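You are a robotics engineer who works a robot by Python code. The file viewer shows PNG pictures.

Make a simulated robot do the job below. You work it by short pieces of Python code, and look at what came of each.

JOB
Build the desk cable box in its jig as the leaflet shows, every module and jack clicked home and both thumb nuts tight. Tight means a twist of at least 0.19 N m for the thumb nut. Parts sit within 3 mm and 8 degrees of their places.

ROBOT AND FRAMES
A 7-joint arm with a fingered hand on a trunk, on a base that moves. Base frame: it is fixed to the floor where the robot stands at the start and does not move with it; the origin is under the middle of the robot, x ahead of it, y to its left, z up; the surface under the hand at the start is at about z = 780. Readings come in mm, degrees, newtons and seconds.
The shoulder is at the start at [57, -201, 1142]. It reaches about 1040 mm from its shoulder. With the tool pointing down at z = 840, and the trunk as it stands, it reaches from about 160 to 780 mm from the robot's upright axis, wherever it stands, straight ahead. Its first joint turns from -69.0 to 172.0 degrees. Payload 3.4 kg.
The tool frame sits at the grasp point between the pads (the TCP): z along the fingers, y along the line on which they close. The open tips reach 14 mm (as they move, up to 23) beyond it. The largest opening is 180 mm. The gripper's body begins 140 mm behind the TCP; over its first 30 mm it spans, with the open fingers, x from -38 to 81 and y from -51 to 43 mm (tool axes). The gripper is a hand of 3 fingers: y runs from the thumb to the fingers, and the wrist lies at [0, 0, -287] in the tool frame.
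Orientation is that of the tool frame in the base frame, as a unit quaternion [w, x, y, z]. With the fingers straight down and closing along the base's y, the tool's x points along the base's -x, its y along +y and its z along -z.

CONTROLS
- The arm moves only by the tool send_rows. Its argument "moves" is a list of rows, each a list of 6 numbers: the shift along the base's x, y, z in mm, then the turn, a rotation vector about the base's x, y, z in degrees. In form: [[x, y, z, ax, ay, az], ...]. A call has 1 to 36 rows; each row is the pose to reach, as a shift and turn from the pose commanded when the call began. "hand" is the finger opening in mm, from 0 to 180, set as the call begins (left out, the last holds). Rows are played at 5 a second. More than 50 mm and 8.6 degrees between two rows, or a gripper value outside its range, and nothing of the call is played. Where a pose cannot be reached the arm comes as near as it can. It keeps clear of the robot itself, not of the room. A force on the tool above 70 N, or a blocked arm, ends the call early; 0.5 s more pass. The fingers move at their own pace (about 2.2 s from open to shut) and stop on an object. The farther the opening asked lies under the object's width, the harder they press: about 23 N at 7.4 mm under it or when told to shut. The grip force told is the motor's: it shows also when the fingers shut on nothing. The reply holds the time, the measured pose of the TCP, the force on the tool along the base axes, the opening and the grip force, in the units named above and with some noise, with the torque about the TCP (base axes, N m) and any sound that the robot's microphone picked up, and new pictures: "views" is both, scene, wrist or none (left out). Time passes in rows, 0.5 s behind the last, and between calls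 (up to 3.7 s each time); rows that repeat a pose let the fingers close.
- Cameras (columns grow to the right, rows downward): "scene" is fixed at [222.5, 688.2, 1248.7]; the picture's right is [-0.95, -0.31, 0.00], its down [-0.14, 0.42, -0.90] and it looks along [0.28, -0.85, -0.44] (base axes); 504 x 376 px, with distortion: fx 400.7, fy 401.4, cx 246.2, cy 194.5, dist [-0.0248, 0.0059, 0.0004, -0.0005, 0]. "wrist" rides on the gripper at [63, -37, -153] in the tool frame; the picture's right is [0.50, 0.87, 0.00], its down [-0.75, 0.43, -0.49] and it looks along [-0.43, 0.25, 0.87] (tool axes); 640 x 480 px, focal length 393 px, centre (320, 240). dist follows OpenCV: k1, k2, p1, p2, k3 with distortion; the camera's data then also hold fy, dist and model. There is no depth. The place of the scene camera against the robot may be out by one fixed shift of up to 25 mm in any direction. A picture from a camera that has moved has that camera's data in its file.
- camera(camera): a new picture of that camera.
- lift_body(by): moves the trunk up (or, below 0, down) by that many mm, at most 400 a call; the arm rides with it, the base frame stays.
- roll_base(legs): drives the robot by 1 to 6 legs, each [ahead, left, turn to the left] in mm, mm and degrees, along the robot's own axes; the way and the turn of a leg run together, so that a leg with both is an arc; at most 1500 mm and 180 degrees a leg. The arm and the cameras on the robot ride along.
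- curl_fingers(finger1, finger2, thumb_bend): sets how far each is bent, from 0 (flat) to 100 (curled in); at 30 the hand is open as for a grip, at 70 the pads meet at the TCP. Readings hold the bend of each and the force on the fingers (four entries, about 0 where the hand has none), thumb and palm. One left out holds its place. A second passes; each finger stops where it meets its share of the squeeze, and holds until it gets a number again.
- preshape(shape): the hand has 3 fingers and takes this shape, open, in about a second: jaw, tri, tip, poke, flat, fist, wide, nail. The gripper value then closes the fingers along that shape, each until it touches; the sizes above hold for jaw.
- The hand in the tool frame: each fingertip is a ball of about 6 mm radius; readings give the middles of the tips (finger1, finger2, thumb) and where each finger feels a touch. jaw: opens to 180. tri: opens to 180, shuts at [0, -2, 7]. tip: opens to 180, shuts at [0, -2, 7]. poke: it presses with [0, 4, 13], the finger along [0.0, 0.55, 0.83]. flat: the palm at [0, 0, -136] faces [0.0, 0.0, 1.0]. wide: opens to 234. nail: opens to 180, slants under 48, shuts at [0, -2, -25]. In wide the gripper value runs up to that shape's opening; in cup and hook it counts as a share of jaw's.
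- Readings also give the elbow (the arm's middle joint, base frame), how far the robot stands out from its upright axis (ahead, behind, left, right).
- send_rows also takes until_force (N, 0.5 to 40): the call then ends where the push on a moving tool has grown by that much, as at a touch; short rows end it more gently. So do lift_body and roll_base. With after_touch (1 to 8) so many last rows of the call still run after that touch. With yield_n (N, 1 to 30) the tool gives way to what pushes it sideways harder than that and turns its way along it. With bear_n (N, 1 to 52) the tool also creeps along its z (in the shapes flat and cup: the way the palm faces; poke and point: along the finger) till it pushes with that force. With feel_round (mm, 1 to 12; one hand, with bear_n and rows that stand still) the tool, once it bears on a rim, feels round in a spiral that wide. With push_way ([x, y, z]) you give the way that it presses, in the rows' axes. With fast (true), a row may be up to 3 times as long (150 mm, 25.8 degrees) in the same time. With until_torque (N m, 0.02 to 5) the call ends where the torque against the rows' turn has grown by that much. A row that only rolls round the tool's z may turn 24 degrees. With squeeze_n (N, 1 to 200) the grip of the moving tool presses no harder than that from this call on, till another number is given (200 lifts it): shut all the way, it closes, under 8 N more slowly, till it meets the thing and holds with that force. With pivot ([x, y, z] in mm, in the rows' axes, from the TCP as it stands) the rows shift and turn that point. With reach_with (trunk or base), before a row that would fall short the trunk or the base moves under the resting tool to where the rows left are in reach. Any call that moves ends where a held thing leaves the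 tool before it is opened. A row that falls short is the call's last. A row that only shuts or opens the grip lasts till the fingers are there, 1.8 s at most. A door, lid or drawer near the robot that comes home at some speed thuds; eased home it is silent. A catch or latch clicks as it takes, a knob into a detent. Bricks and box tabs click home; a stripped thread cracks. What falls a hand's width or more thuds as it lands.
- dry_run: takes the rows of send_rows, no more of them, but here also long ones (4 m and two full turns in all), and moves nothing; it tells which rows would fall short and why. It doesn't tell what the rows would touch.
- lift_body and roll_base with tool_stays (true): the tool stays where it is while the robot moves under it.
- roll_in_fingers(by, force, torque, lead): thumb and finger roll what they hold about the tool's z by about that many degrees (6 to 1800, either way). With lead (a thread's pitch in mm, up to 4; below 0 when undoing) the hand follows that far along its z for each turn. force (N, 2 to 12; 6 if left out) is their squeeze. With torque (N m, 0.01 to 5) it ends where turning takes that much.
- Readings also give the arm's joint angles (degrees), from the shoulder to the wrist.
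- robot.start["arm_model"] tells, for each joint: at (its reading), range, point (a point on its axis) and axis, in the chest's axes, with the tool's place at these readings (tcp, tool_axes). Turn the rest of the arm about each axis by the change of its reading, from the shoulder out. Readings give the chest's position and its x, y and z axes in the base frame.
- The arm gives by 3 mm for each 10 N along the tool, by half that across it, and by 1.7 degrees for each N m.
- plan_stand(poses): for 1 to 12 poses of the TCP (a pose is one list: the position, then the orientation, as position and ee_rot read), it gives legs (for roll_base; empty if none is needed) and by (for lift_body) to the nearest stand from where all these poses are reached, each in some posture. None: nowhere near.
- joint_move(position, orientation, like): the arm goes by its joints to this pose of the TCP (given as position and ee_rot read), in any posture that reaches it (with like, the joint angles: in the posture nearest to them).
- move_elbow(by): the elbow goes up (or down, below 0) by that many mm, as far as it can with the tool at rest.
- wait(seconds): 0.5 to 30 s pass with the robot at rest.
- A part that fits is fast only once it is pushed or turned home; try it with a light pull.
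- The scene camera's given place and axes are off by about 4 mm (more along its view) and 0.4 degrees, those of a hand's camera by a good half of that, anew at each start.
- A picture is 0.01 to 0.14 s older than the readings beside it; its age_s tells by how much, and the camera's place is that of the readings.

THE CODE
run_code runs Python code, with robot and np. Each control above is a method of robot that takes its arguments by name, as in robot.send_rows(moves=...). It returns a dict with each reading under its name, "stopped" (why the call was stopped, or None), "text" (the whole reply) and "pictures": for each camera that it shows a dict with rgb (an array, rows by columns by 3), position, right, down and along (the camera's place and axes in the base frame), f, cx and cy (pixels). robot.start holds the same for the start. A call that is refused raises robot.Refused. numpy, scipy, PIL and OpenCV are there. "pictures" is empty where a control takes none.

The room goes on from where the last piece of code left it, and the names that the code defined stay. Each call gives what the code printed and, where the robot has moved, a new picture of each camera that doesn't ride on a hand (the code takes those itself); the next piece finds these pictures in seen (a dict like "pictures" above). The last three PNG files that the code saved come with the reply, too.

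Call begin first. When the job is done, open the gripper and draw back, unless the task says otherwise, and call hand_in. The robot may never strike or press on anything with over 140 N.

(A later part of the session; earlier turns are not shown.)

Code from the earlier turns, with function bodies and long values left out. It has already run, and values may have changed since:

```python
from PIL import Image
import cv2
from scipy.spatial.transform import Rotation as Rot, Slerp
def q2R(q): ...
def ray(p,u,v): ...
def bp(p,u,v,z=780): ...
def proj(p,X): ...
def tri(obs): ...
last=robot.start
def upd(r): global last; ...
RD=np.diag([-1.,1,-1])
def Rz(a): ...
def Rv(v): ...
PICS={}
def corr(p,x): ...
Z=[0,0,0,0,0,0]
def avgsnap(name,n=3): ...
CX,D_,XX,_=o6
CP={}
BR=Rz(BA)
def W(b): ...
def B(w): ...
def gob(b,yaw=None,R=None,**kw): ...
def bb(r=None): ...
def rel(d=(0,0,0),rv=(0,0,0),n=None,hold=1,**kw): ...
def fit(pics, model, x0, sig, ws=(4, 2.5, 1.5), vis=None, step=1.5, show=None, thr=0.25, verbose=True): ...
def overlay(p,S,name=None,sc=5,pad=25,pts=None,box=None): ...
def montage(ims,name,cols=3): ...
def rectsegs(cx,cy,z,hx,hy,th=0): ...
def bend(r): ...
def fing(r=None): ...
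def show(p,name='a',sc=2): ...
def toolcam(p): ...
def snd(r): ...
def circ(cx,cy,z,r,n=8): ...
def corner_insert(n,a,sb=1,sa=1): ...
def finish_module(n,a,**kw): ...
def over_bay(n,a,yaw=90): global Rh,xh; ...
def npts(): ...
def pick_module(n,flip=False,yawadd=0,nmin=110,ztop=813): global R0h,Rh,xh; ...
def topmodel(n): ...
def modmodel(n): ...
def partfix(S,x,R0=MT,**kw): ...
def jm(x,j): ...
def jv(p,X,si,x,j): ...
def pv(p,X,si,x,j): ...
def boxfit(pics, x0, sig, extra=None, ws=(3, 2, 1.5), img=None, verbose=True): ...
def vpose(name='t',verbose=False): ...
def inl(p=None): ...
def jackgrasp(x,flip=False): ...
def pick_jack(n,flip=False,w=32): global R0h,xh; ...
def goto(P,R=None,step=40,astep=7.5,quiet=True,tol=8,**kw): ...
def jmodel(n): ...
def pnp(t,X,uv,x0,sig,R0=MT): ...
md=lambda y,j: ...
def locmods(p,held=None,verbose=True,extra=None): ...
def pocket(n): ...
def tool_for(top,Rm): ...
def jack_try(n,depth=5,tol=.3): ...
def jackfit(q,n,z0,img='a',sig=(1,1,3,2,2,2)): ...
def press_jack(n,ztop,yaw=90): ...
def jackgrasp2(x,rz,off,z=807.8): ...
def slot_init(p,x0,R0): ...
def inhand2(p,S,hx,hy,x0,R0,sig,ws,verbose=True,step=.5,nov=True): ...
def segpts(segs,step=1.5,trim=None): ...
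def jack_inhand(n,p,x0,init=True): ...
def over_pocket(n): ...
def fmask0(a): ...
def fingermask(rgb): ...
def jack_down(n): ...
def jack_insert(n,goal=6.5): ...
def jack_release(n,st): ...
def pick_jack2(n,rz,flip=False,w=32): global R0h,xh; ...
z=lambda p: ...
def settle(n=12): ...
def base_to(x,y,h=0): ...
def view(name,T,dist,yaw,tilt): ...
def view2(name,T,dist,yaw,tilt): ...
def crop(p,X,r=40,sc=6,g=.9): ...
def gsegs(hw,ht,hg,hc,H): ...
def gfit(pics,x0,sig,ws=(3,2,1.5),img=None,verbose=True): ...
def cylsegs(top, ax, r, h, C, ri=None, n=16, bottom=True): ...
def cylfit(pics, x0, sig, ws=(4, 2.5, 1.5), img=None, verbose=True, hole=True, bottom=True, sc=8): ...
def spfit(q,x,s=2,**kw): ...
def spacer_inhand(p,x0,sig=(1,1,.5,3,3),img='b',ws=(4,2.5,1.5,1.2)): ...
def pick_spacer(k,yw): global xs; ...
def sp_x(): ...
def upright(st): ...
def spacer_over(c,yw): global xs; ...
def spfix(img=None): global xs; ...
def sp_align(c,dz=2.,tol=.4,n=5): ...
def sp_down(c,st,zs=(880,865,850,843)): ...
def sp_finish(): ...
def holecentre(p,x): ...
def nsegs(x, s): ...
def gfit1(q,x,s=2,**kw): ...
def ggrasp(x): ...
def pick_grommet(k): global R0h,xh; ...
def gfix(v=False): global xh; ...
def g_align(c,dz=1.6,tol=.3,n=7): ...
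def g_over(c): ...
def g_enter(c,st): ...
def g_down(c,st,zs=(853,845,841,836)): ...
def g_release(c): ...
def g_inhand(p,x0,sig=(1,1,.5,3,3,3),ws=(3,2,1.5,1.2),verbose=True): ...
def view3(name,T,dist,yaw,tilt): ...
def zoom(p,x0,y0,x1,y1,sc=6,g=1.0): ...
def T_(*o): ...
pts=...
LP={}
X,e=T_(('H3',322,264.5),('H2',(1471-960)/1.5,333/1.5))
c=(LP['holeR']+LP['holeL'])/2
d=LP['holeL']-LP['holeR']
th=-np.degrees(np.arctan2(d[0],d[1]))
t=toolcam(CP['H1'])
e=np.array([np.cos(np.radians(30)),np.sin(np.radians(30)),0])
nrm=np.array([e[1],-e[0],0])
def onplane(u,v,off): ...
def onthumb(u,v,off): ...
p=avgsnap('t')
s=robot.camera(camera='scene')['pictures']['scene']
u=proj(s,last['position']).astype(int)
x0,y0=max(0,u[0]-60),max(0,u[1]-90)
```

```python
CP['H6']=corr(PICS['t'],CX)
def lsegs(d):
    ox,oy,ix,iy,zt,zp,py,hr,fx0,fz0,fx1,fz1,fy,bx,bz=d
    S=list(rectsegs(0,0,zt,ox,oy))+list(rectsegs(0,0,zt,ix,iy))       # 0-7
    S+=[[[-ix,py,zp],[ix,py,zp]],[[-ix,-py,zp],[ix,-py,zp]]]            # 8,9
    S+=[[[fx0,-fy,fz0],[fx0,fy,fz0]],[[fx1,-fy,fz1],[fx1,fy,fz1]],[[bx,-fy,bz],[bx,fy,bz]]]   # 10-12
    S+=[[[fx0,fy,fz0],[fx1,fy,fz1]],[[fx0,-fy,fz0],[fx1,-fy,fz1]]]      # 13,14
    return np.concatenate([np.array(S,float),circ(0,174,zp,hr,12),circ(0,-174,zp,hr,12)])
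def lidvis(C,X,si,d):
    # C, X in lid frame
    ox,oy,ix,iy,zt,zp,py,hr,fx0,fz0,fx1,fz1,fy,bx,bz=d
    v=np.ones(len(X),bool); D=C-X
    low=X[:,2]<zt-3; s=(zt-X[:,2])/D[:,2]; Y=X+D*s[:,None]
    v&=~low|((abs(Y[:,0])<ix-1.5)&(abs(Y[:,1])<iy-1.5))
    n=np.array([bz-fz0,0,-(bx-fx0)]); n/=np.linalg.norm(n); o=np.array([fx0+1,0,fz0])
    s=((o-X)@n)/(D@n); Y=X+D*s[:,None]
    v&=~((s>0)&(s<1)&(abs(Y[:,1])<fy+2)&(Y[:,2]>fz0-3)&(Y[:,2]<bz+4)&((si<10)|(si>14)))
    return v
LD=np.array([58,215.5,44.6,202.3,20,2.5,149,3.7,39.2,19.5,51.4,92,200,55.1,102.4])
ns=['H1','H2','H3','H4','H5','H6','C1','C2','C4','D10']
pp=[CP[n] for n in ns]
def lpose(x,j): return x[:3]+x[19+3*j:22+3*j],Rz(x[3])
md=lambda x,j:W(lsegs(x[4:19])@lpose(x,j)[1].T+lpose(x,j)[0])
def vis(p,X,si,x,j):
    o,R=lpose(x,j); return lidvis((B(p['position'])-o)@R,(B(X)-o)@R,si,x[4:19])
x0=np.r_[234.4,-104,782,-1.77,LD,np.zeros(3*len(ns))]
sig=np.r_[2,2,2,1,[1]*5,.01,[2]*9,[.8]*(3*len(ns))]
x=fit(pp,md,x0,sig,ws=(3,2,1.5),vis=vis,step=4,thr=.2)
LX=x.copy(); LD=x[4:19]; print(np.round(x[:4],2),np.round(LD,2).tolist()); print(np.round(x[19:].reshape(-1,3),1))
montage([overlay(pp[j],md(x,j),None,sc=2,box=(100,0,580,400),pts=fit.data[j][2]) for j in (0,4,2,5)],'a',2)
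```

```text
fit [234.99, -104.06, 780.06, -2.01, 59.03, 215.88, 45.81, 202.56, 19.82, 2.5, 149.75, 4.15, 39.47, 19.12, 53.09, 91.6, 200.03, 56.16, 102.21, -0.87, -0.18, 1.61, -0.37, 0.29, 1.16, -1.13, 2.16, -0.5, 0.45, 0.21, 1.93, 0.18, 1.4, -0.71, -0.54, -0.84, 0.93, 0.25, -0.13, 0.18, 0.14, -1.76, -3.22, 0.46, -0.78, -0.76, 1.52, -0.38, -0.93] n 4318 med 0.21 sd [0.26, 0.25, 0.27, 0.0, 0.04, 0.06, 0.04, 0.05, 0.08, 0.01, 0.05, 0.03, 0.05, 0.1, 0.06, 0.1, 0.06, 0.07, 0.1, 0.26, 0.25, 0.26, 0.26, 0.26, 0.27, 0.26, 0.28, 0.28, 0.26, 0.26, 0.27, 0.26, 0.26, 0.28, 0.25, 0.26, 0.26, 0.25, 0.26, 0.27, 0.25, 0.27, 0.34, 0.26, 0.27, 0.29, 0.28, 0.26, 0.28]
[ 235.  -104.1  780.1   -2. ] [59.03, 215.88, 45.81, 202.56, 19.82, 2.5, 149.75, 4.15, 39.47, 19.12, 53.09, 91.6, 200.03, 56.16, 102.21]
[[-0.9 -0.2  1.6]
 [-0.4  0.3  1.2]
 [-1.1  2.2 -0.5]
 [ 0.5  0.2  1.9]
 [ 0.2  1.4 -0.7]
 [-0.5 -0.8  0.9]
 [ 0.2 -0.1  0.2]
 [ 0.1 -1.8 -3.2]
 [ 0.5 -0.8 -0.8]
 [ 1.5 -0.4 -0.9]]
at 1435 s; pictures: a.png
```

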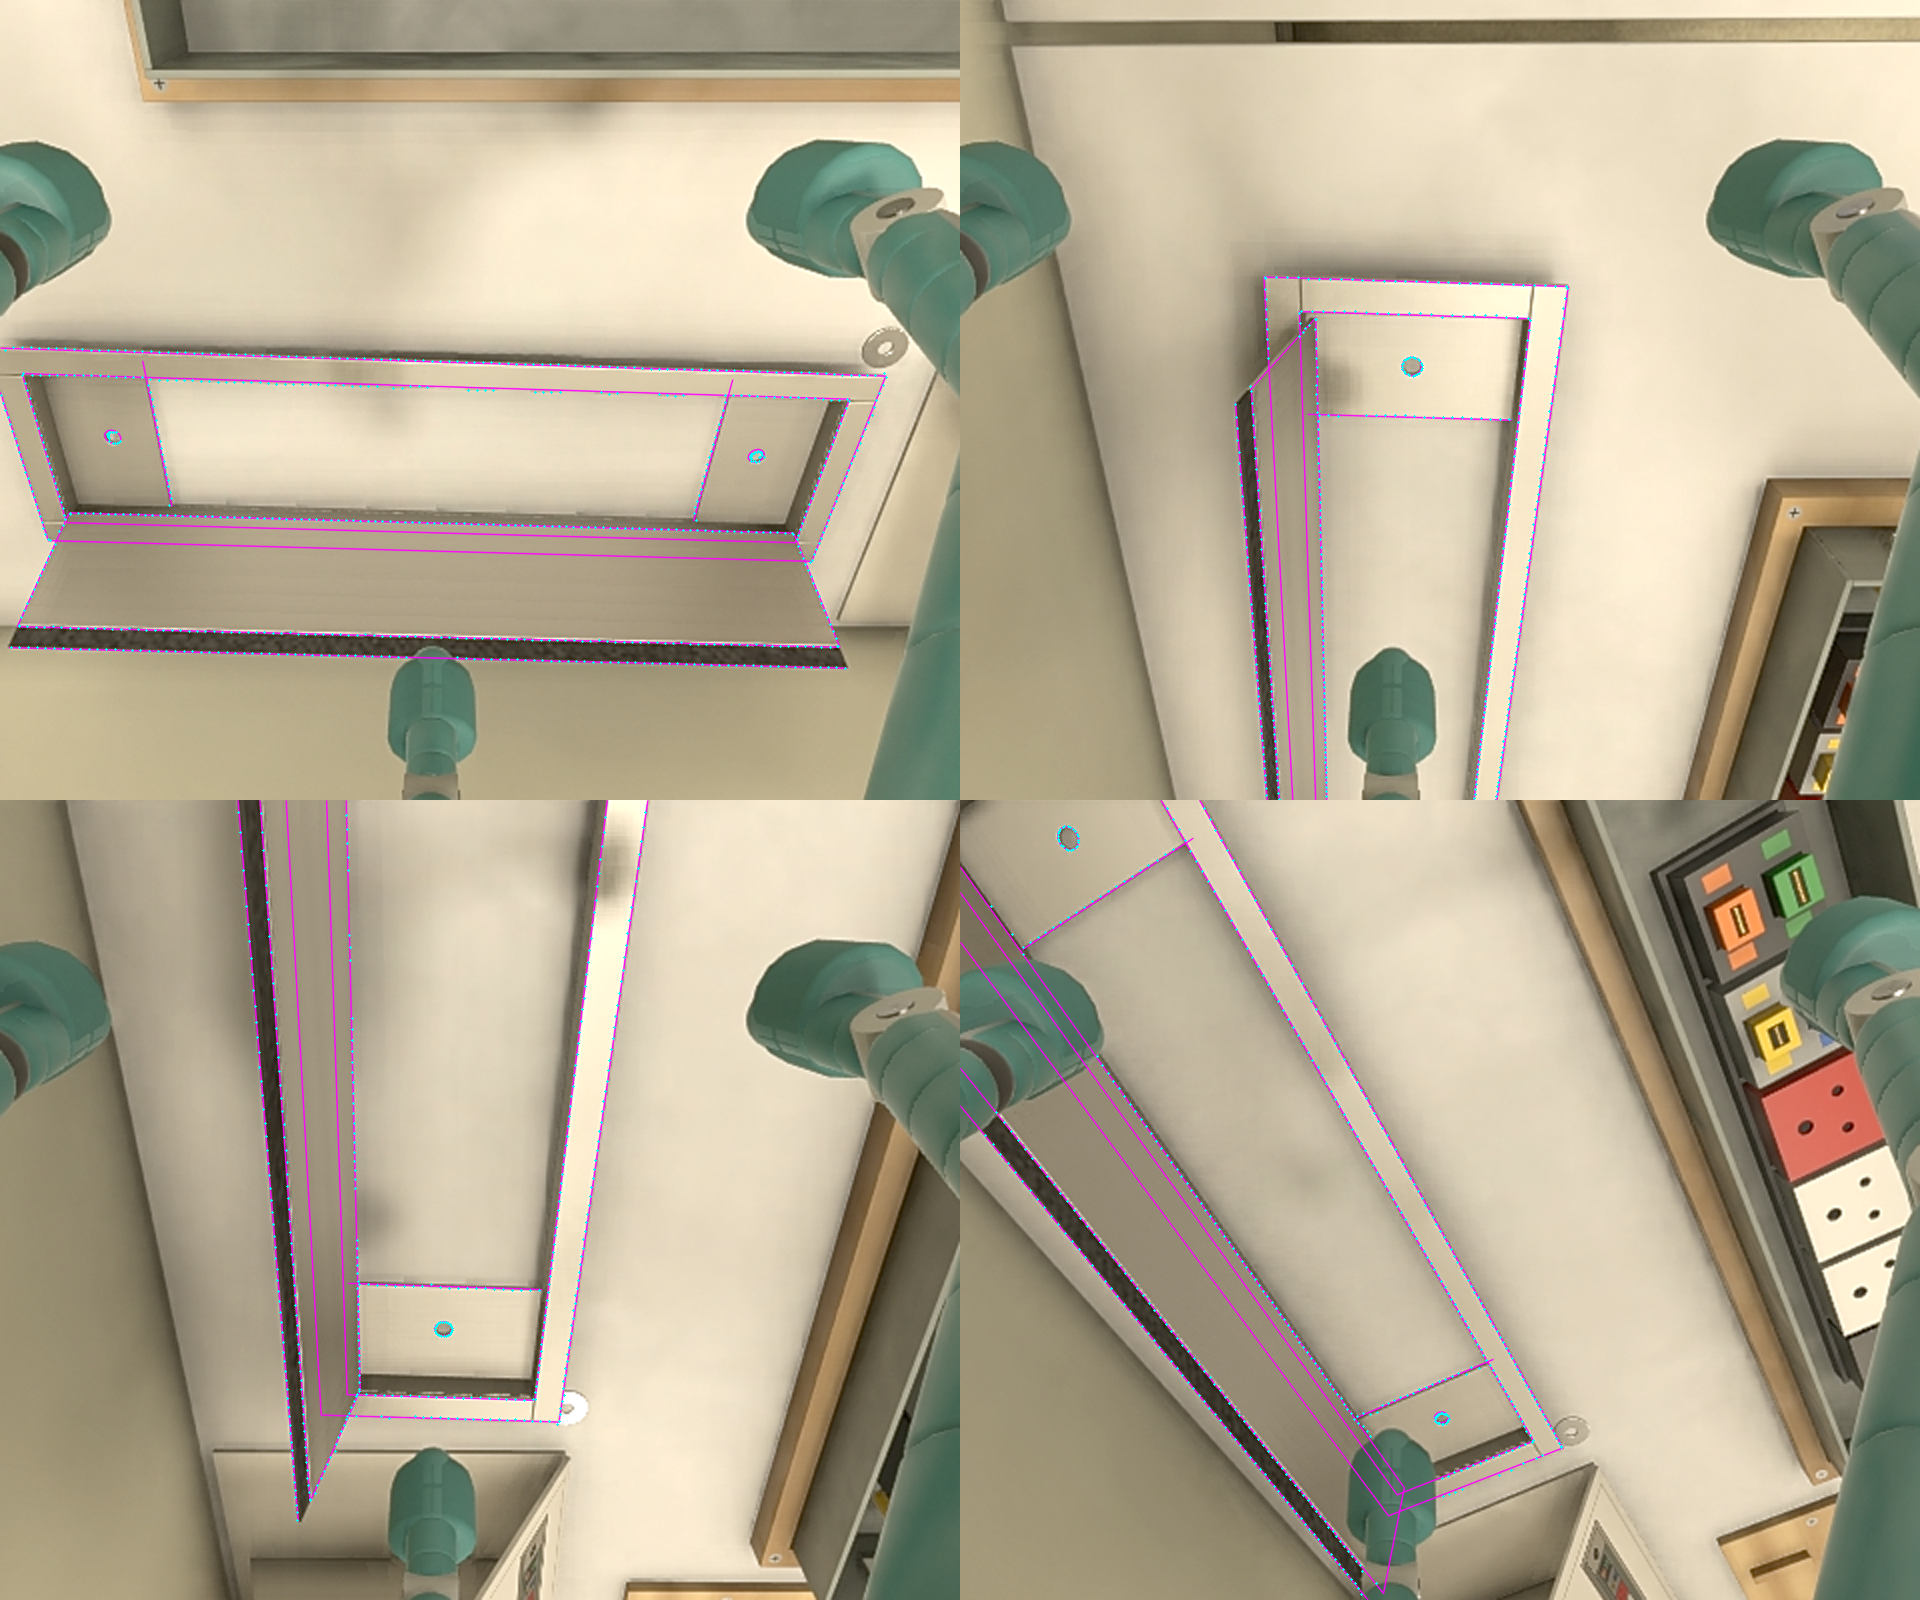

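```python
LD=np.array([58.3,215.6,45.0,202.4,20,2.5,149.5,3.95,39.4,19.3,52.2,92,200,55.6,102.3]); LS=lsegs(LD)
R0L=(Rz(30)@RD).T
def lid_inhand(p,x0,sig=(2,2,2,1,1,1),ws=(4,2.5,1.5),img='b',verbose=True,skip=()):
    t=toolcam(p); Rp=lambda x:Rv(x[3:6])@R0L
    md=lambda x,j:LS@Rp(x).T+x[:3]
    vis=lambda p_,X,si,x,j:lidvis((p_['position']-x[:3])@Rp(x),(X-x[:3])@Rp(x),si,LD)&~np.isin(si,skip)
    x=fit([t],md,x0,sig,ws=ws,vis=vis,step=2,thr=.2,verbose=verbose)
    if img:
        si,tt=segpts(LS,10); S=md(x,0); A=S[si,0]+(S[si,1]-S[si,0])*tt[:,None]; Bq=A+(S[si,1]-S[si,0])/np.linalg.norm(S[si,1]-S[si,0],axis=1)[:,None]*np.where(si>14,.5,6)[:,None]
        ok=vis(t,A,si,x,0)&((A-t['position'])@t['along']>40); uv=proj(t,A); ok&=(abs(uv-[320,240])<[340,260]).all(1)
        overlay(t,np.stack([A,Bq],1)[ok],img,sc=2,box=(0,0,640,480),pts=fit.data[0][2])
    return x
def lid_expect(Pb,Rb,o,Rm): return np.r_[Rb.T@(o-Pb),Rot.from_matrix(Rb.T@Rm@R0L.T).as_rotvec(degrees=True)]
LO=np.array([235,-104.,781]); LR=Rz(-2.0)
Pg=LO+LR@[27.8,0,0]
r=upd(robot.curl_fingers(finger1=25,finger2=bend(88),thumb_bend=bend(88)))
gob([Pg[0],Pg[1],1000],28); gob([Pg[0],Pg[1],915],28,step=25)
p=avgsnap('t'); Pb=B(last['position']); Rb=BR.T@q2R(last['ee_rot'])
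x0=lid_expect(Pb,Rb,LO,LR); print(x0); xl=lid_inhand(p,x0); fing()
print('tcp in lid frame',-(Rv(xl[3:])@R0L).T@xl[:3])
```

```text
[ 26.   12.2 134.   -0.    0.1  -0.1]
fit [25.93, 12.02, 131.72, 0.19, 0.33, 0.06] n 880 med 0.27 sd [0.06, 0.12, 0.11, 0.04, 0.04, 0.01]
  tips [[90.3, 52.7, 4.6], [-77.7, 45.2, 8.6], [-0.3, -90.4, 8.3]] touch None ff [0.0, 0.1, 0.1, 0.0, 0.0, 0.1] g 0.1
tcp in lid frame [ 28.    1.8 131.8]
at 1440 s; pictures: scene, b.png
```

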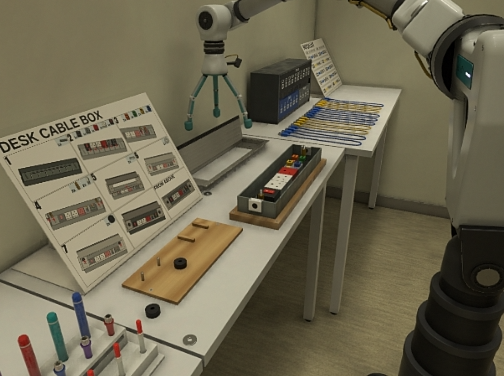

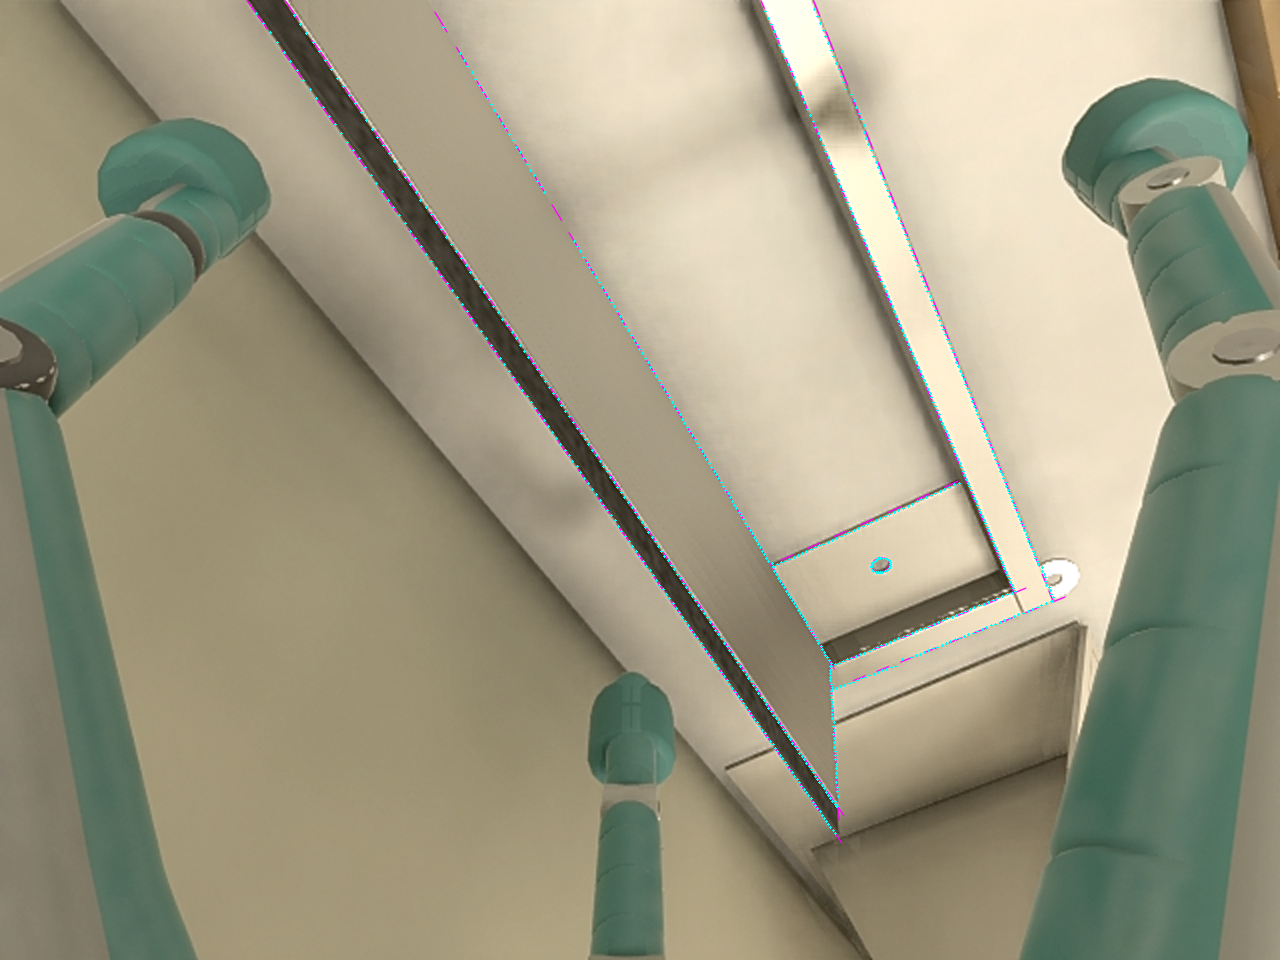

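```python
def tcpL(x): return -(Rv(x[3:])@R0L).T@x[:3]
def lid_step(tgt,**kw):
    global xl
    d=np.array(tgt)-tcpL(xl); P0=B(last['position']); R0_=BR.T@q2R(last['ee_rot'])
    r=rel(LR@d,n=int(max(2,np.linalg.norm(d)/4)),**kw); bb()
    p=avgsnap('t'); x0=xl.copy(); x0[:3]-=R0_.T@(B(last['position'])-P0); xl=lid_inhand(p,x0); print('tcp in lid frame',tcpL(xl)); return r
r=lid_step([28,0,60],until_force=3)
if not r['stopped']: r=lid_step([28,0,23],until_force=3)
fing()
```

```text
B [ 261.4 -107.4  840.9] yaw 27.9 lean [0.1 0. ] F [ 0.3  0.  -0.1] T [0.04, 0.01, 0.02] w 152.9 g 0.1 ff [0.0, 0.1, 0.0, 0.0, 0.1, 0.0] | stop: None []
fit [23.19, 16.46, 58.27, 0.32, 0.46, 0.1] n 554 med 0.23 sd [0.05, 0.09, 0.09, 0.04, 0.04, 0.01]
tcp in lid frame [28.1 -3.1 58.4]
B [ 261.4 -103.8  806.3] yaw 27.9 lean [0. 0.] F [ 0.7 -0.4  0.2] T [0.01, 0.01, -0.01] w 152.9 g 0.0 ff [0.1, 0.0, 0.0, 0.0, 0.0, 0.1] | stop: None []
fit [24.53, 13.47, 24.97, 0.08, 0.23, 0.02] n 577 med 0.21 sd [0.04, 0.08, 0.04, 0.03, 0.03, 0.01]
tcp in lid frame [27.9  0.5 25. ]
  tips [[90.3, 52.7, 4.6], [-77.7, 45.2, 8.6], [-0.3, -90.4, 8.3]] touch None ff [0.0, 0.1, 0.0, 0.0, 0.0, 0.0] g 0.1
at 1447 s; pictures: scene, b.png
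```

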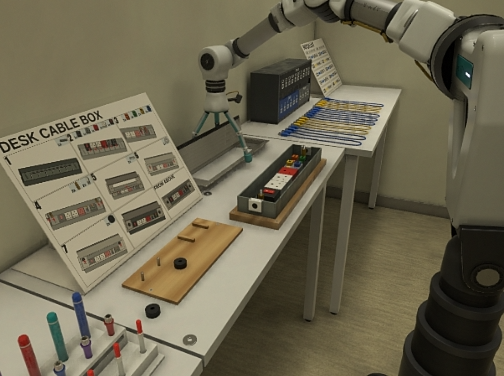

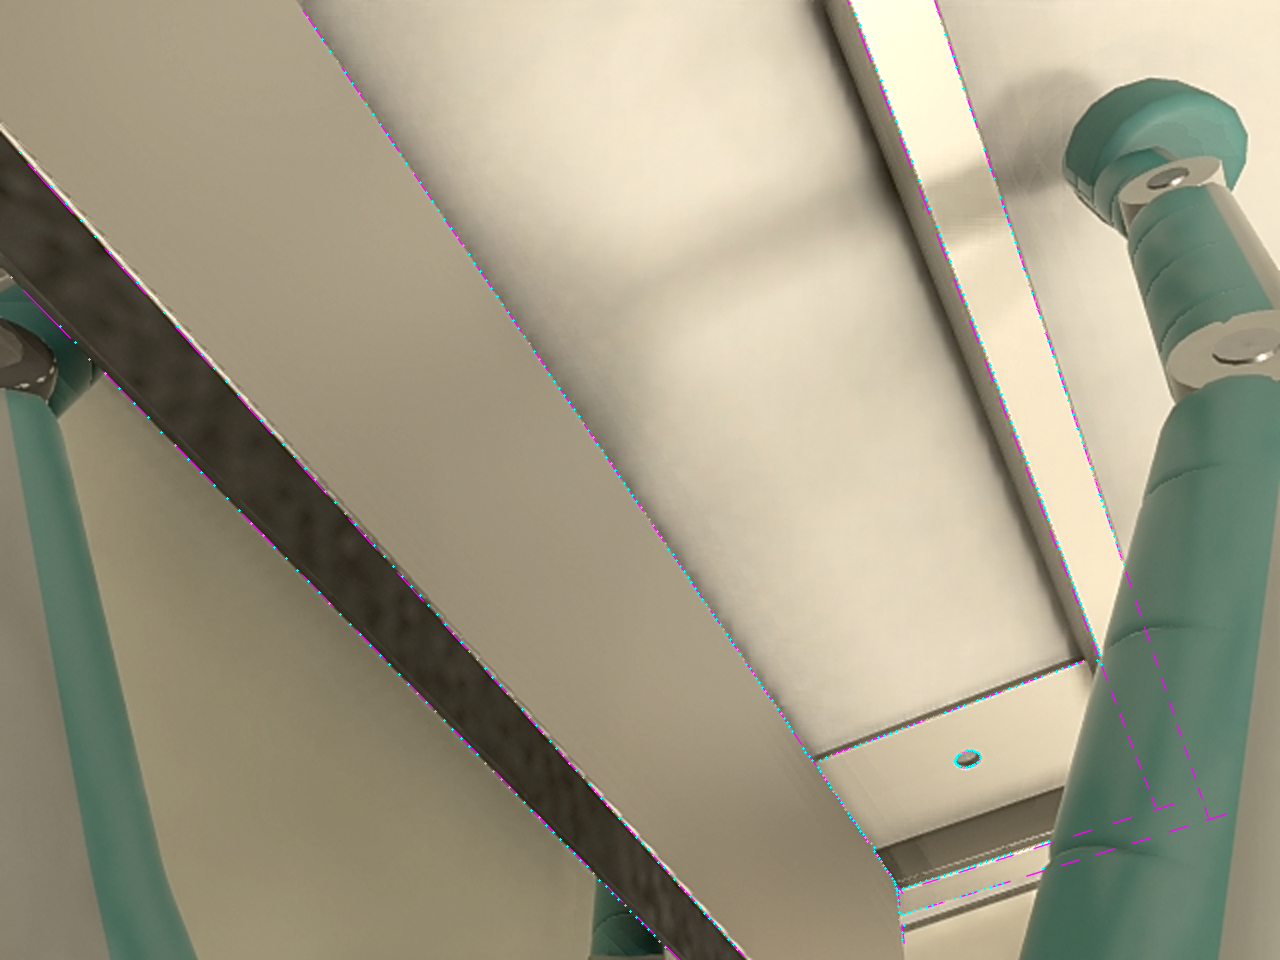

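```python
r=lid_step([28,0,22.6],until_force=3)
hand_r=upd(robot.send_rows(moves=[Z],squeeze_n=25))
def c3(r1,rp):
    r=upd(robot.curl_fingers(finger1=bend(r1),finger2=bend(rp),thumb_bend=bend(rp))); bb(); fing(); return r
c3(95,76); c3(89,68)
p=avgsnap('t'); xl=lid_inhand(p,xl); print(tcpL(xl))
```

```text
B [ 260.6 -103.9  803.7] yaw 27.9 lean [0.1 0. ] F [0.7 0.3 0.3] T [0.0, 0.0, 0.02] w 152.9 g 0.1 ff [0.1, 0.0, 0.0, 0.0, 0.0, 0.0] | stop: None []
fit [25.12, 13.09, 21.37, 0.24, -0.31, -0.03] n 557 med 0.18 sd [0.05, 0.09, 0.04, 0.03, 0.03, 0.01]
tcp in lid frame [28.4  1.2 21.2]
B [ 260.7 -104.   803.7] yaw 27.9 lean [0.1 0. ] F [-0.6 -0.1 -0.2] T [0.01, -0.02, 0.0] w 136.5 g 0.1 ff [0.1, 0.1, 0.0, 0.1, 0.0, 0.1] | stop: None []
  tips [[82.9, 48.6, 7.8], [-69.0, 39.3, 7.8], [0.3, -77.6, 7.9]] touch None ff [0.1, 0.1, 0.0, 0.1, 0.0, 0.1] g 0.1
B [ 260.4 -103.7  804. ] yaw 27.9 lean [ 0.1 -0.1] F [-1.2  1.1 -0.2] T [-0.03, -0.08, 0.04] w 125.0 g 6.0 ff [7.0, 2.2, 0.1, 0.0, 2.9, 0.0] | stop: None []
  tips [[78.8, 44.6, 5.5], [-61.6, 34.1, 8.8], [0.8, -70.4, 9.6]] touch [[76.2, 42.4, 4.6], [-57.1, 36.0, 7.3], [4.2, -67.9, 6.2]] ff [7.0, 2.2, 0.1, 0.0, 2.9, 0.0] g 6.0
fit [25.64, 12.91, 21.64, 0.15, -0.16, 0.24] n 570 med 0.19 sd [0.05, 0.09, 0.04, 0.03, 0.03, 0.01]
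[28.7  1.7 21.5]
at 1451 s; pictures: scene, b.png
```

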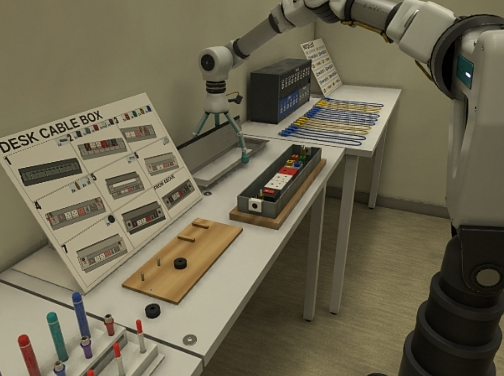

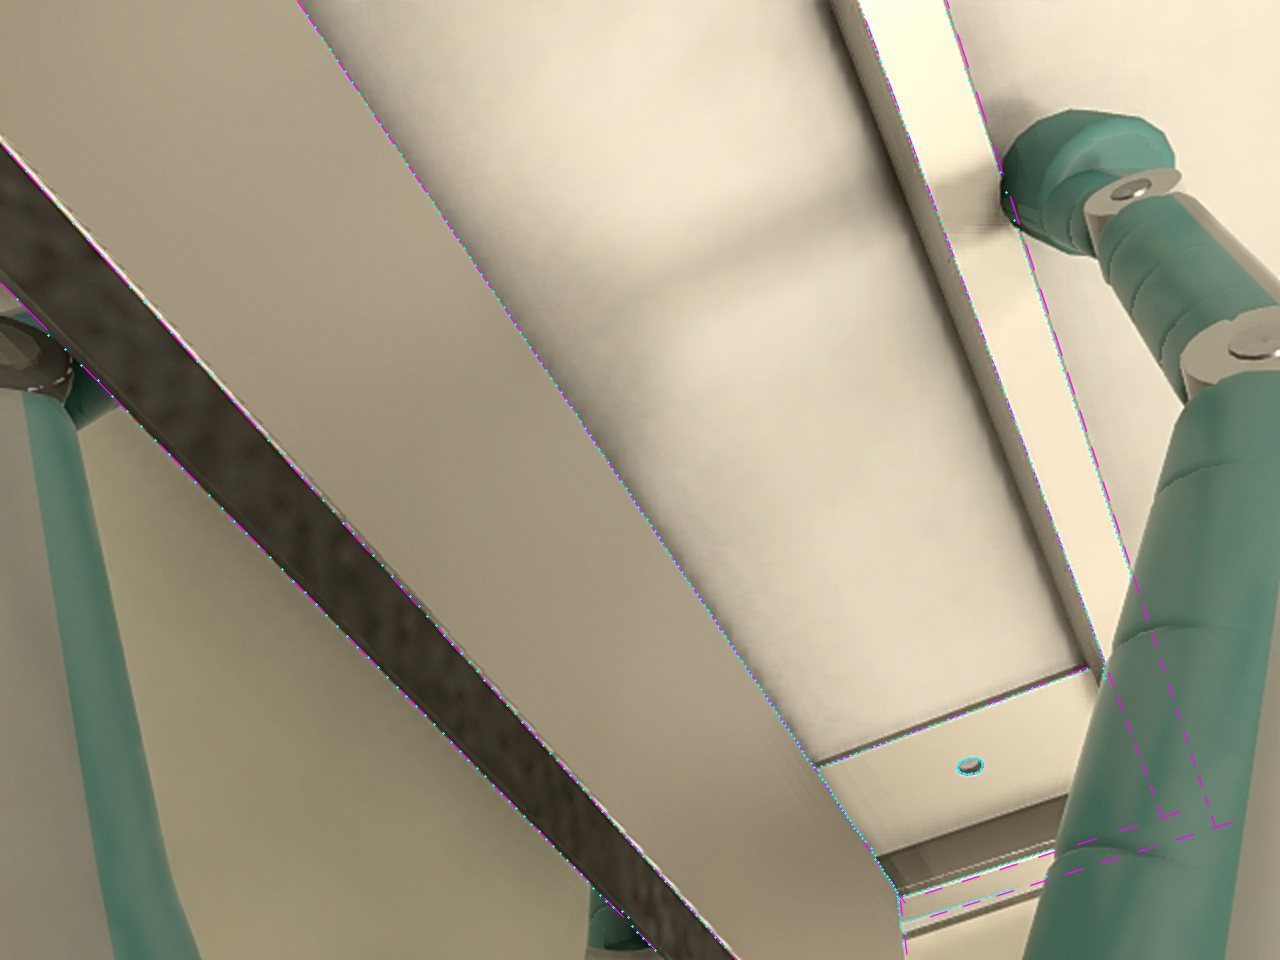

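```python
c3(84,59)
p=avgsnap('t'); xl=lid_inhand(p,xl); print(tcpL(xl))
if last['finger forces'][0]>10:
    r=rel([0,0,6],n=4,hold=3); bb(); fing()
    p=avgsnap('t'); xl=lid_inhand(p,xl); print(tcpL(xl),last['mean force'])
```

```text
B [ 260.6 -104.1  803.4] yaw 28.1 lean [0.1 0. ] F [-0.8  0.  -0.7] T [-0.02, -0.06, 0.06] w 124.4 g 8.0 ff [8.3, 3.9, 0.0, 0.1, 4.3, 0.1] | stop: None []
  tips [[77.7, 46.5, 6.5], [-59.5, 32.4, 6.9], [-0.3, -68.6, 7.3]] touch [[75.1, 44.2, 5.2], [-56.1, 35.1, 6.3], [4.0, -67.2, 4.5]] ff [8.3, 3.9, 0.0, 0.1, 4.3, 0.1] g 8.0
fit [25.26, 13.57, 21.24, 0.19, -0.22, 0.52] n 563 med 0.17 sd [0.05, 0.08, 0.04, 0.03, 0.03, 0.01]
[28.8  1.1 21.1]
at 1453 s; pictures: scene, b.png
```

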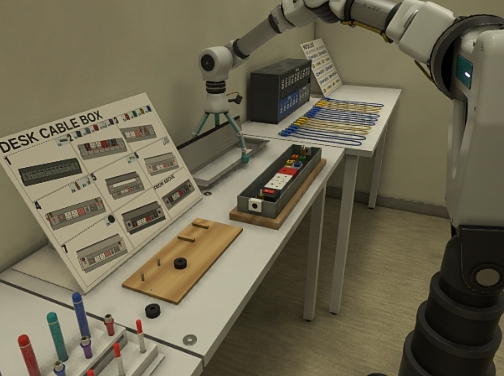

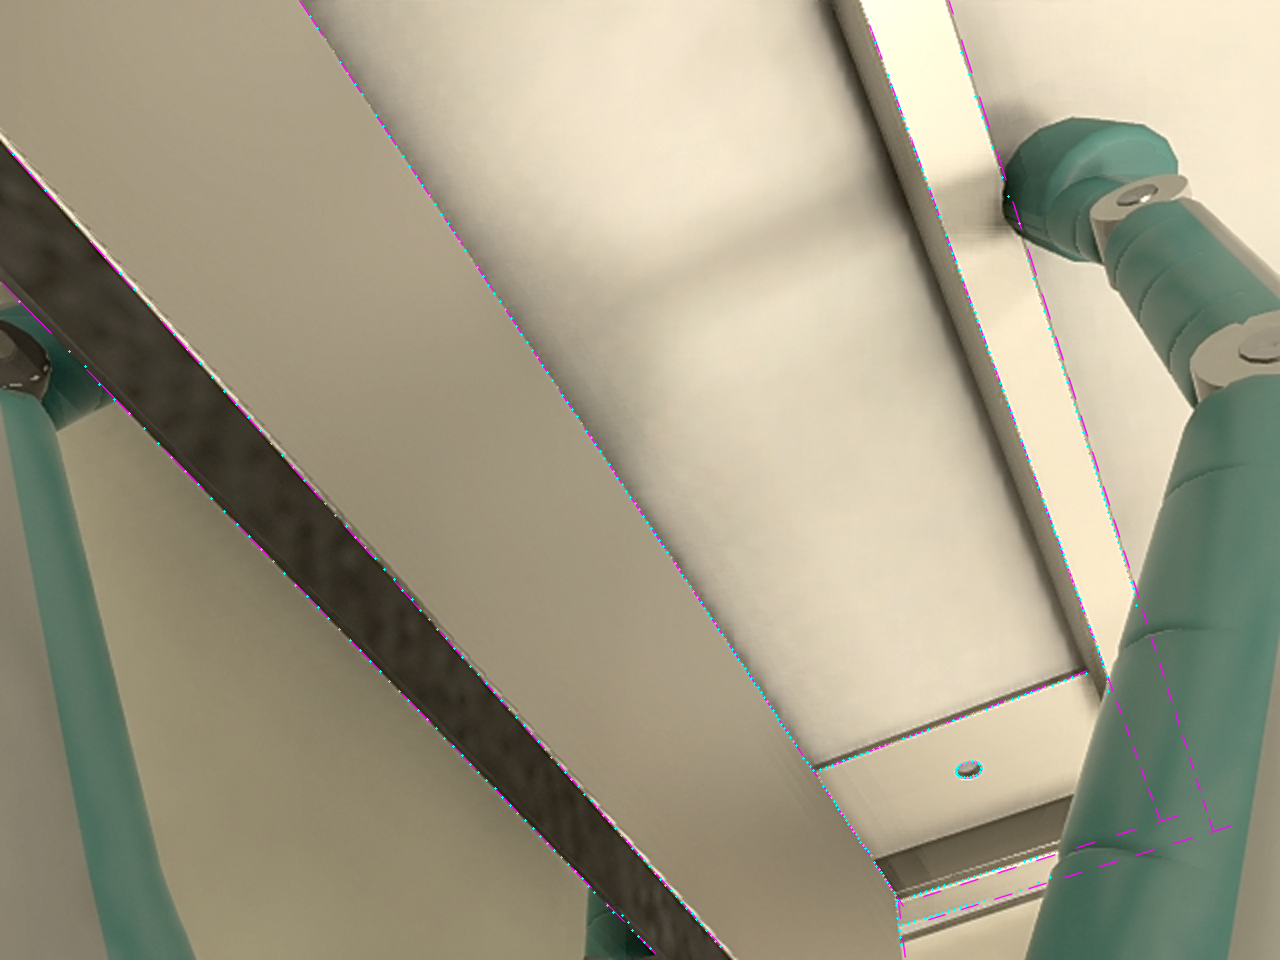

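```python
r=rel([0,0,6],n=4,hold=3); bb(); fing()
p=avgsnap('t'); xl=lid_inhand(p,xl); print(tcpL(xl),last['mean force'])
r=rel([0,0,6],n=4,hold=3); bb(); fing()
upd(robot.wait(seconds=3))
p=avgsnap('t'); xl=lid_inhand(p,xl); print(tcpL(xl),last['mean force']); fing()
```

```text
B [ 262.7 -104.5  810.8] yaw 27.8 lean [0.1 0. ] F [ 1.1 -0.2  2.6] T [-0.04, -0.07, -0.04] w 118.2 g 2.0 ff [0.4, 2.2, 0.1, 0.0, 1.4, 0.0] | stop: None []
  tips [[80.0, 43.8, 5.5], [-55.9, 34.6, 6.7], [-0.3, -63.2, 6.7]] touch [[77.3, 43.0, 10.7], [-56.1, 37.5, 12.9], [2.3, -62.0, 11.6]] ff [0.4, 2.2, 0.1, 0.0, 1.4, 0.0] g 2.0
fit [25.67, 10.87, 19.92, 1.21, -0.44, 0.12] n 227 med 0.22 sd [0.13, 0.27, 0.13, 0.09, 0.11, 0.01]
[28.   3.2 19.5] [2.81, -0.21, 2.94]
B [ 262.1 -103.4  813.2] yaw 27.9 lean [-0.   0.1] F [ 0.4  1.  -1. ] T [-0.0, 0.01, -0.03] w 112.5 g 0.2 ff [0.0, 0.0, 0.0, 0.0, 0.0, 0.0] | stop: stopped in row 5: the held thing left the tool; the commanded pose is now the measured one []
  tips [[73.6, 43.3, 6.7], [-49.7, 31.1, 6.4], [0.3, -61.2, 7.3]] touch None ff [0.0, 0.0, 0.0, 0.0, 0.0, 0.0] g 0.2
fit [27.73, 6.21, 17.61, 3.22, -2.93, -0.16] n 216 med 0.23 sd [0.12, 0.21, 0.15, 0.1, 0.09, 0.02]
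[28.4  8.  15.8] [0.21, 0.17, -0.22]
  tips [[73.6, 43.3, 6.7], [-49.7, 31.1, 6.4], [0.3, -61.2, 7.3]] touch None ff [0.0, 0.0, 0.0, 0.1, 0.0, 0.1] g 0.1
at 1461 s; pictures: scene, b.png
```

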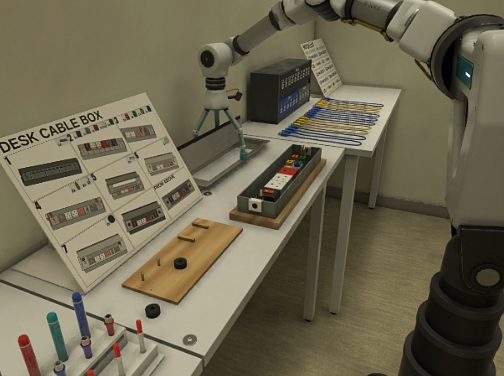

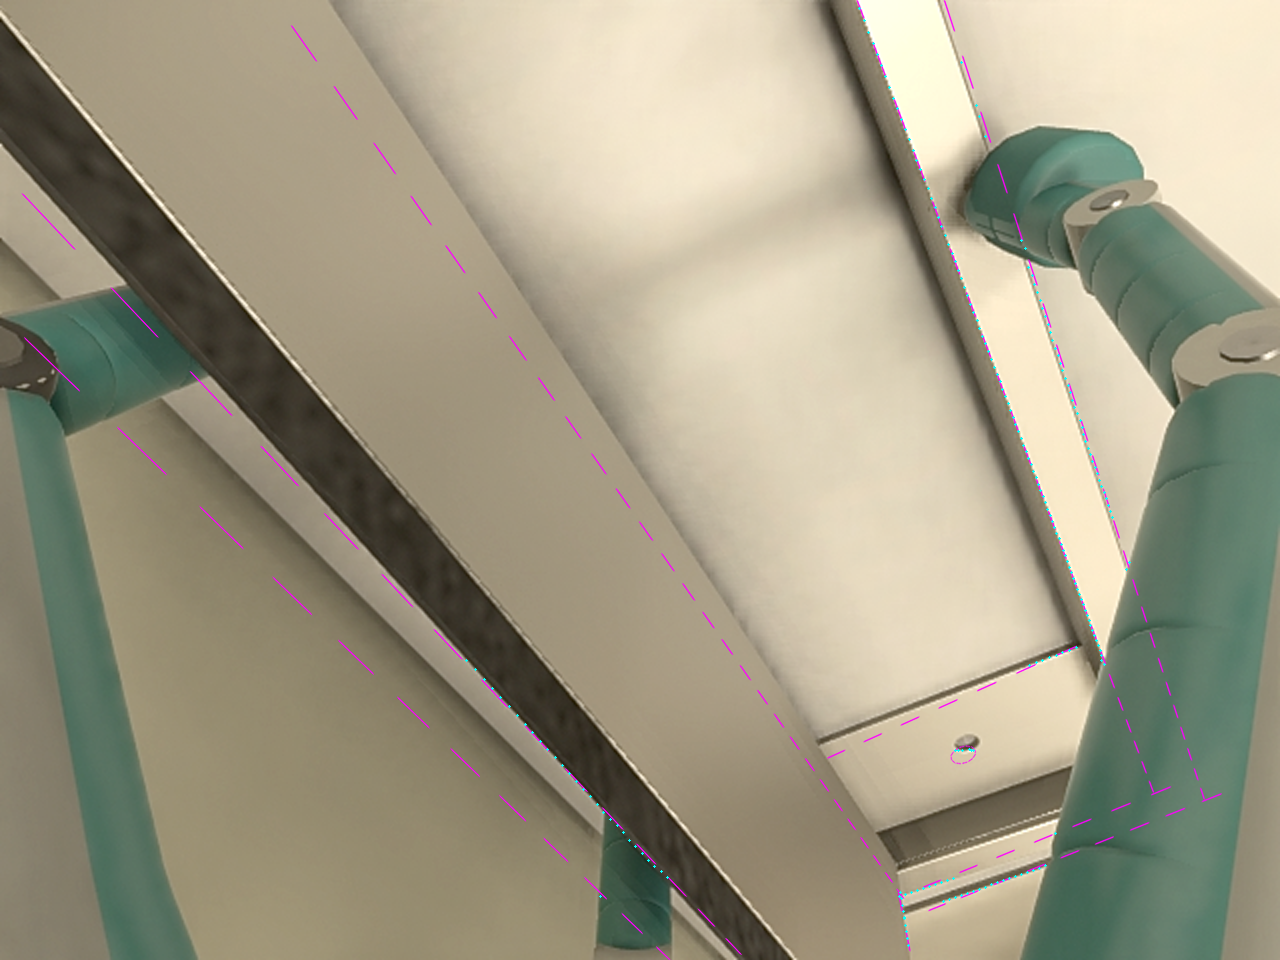

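```python
print(snd(last))
r=upd(robot.curl_fingers(finger1=25,finger2=bend(88),thumb_bend=bend(88))); bb(); fing()
p=avgsnap('t'); Pb=B(last['position']); Rb=BR.T@q2R(last['ee_rot'])
x0=lid_expect(Pb,Rb,LO+[0,0,1],LR); print(x0); xl=lid_inhand(p,x0,ws=(6,4,2.5,1.5)); print(tcpL(xl))
print('lid origin',Pb+Rb@xl[:3],Rot.from_matrix(Rb@Rv(xl[3:])@R0L).as_rotvec(degrees=True))
```

```text
[]
B [ 262.2 -103.3  813.4] yaw 27.9 lean [0.1 0. ] F [-0.4 -0.3 -0.3] T [0.01, 0.0, 0.01] w 152.8 g 0.0 ff [0.0, 0.1, 0.0, 0.0, 0.0, 0.0] | stop: None []
  tips [[90.7, 51.0, 5.2], [-76.7, 45.6, 7.1], [0.2, -89.2, 8.2]] touch None ff [0.0, 0.1, 0.0, 0.0, 0.0, 0.0] g 0.0
[24.4 12.1 31.3 -0.   0.1 -0.1]
fit [19.15, 20.73, 33.47, 1.65, 1.43, -0.35] n 312 med 0.12 sd [0.05, 0.11, 0.07, 0.05, 0.06, 0.01]
[26.7 -9.8 33.3]
lid origin [235.6 -94.  779.9] [-2.1  0.3 -1.7]
at 1463 s; pictures: scene, b.png
```

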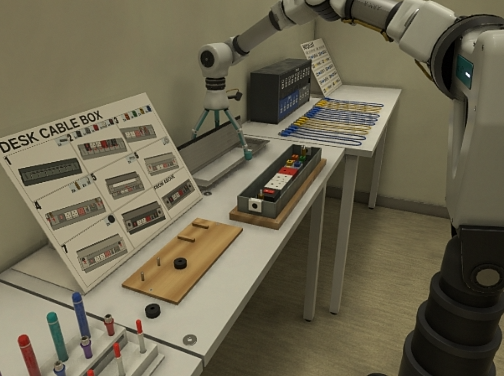

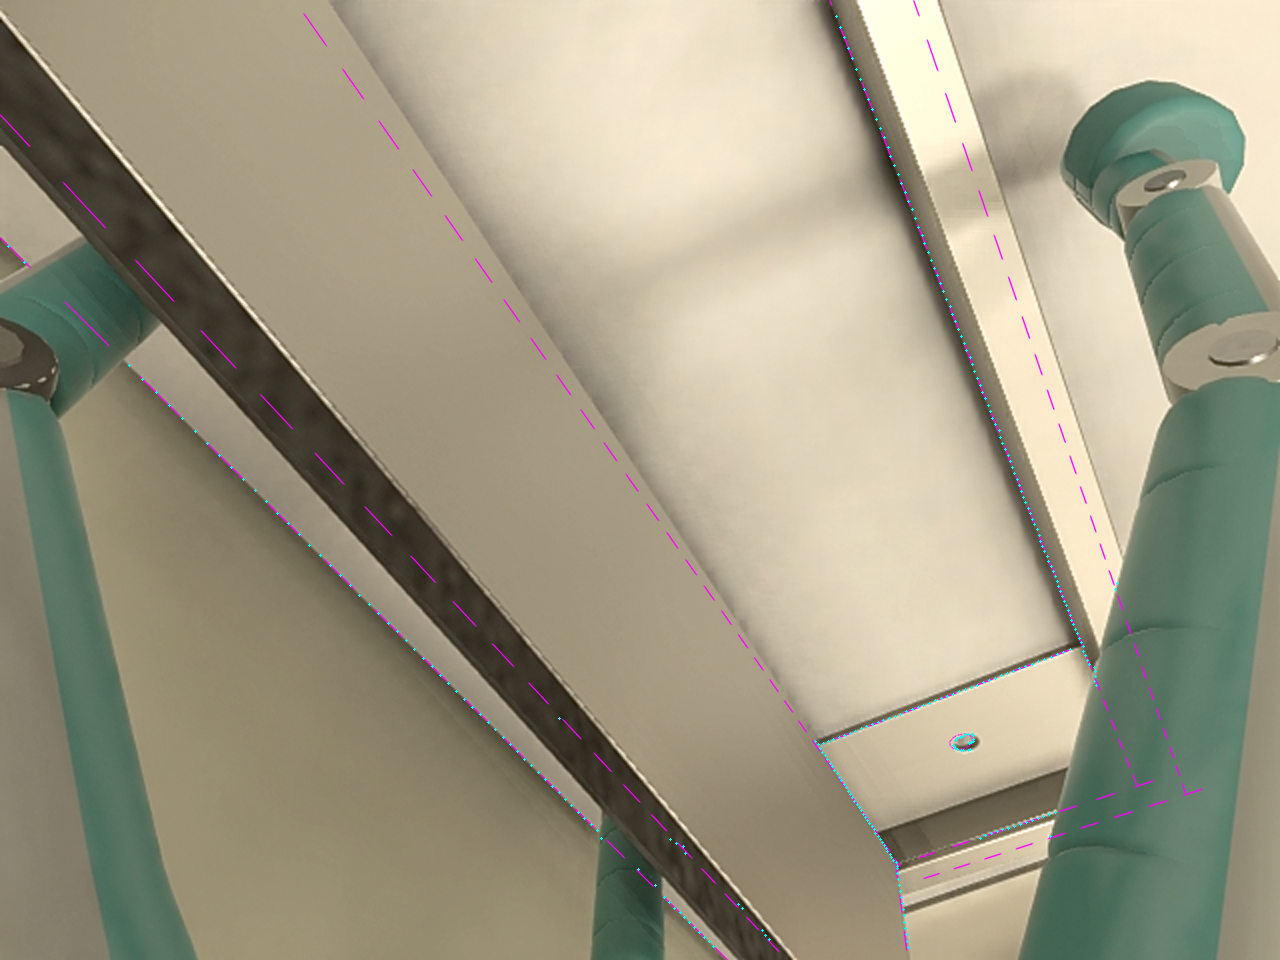

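```python
def lid_score(t,x):
    si,tt,m,nrm,w=fit.data[0]; S=LS@(Rv(x[3:6])@R0L).T+x[:3]; X=S[si,0]+(S[si,1]-S[si,0])*tt[:,None]
    return int((abs(((proj(t,X)-m)*nrm).sum(1))<.6).sum())
def lid_rob(p,x0,good=430,sig=(2,2,2,.7,.7,.7),verbose=True):
    t=toolcam(p); best=None; ex=R0L[:,0]; ez=R0L[:,2]
    for dx,dz in ((0,0),(2,0),(-2,0),(0,3),(0,-3),(2,3),(-2,3),(2,-3),(-2,-3),(4,0),(-4,0),(0,6),(0,-6),(4,6),(-4,6),(4,-6),(-4,-6)):
        x=np.array(x0,float); x[:3]+=ex*dx+ez*dz
        try: x=lid_inhand(p,x,sig,ws=(4,2.5,1.5),img=None,verbose=False)
        except Exception as e: continue
        s=lid_score(t,x)
        if best is None or s>best[0]: best=(s,x)
        if s>good: break
    x=lid_inhand(p,best[1],sig,ws=(1.5,),verbose=False)
    if verbose: print('score',best[0],'xl',np.round(x,2).tolist(),'tcp in lid',tcpL(x))
    return x
xl=lid_rob(p,x0)
print('lid origin',Pb+Rb@xl[:3],Rot.from_matrix(Rb@Rv(xl[3:])@R0L).as_rotvec(degrees=True))
```

```text
score 432 xl [27.09, 13.65, 32.01, 0.91, -1.47, 0.19] tcp in lid [31.2  1.8 31.1]
lid origin [ 231.9 -103.9  781.3] [-0.  -1.8 -2.2]
at 1463 s; pictures: b.png
```

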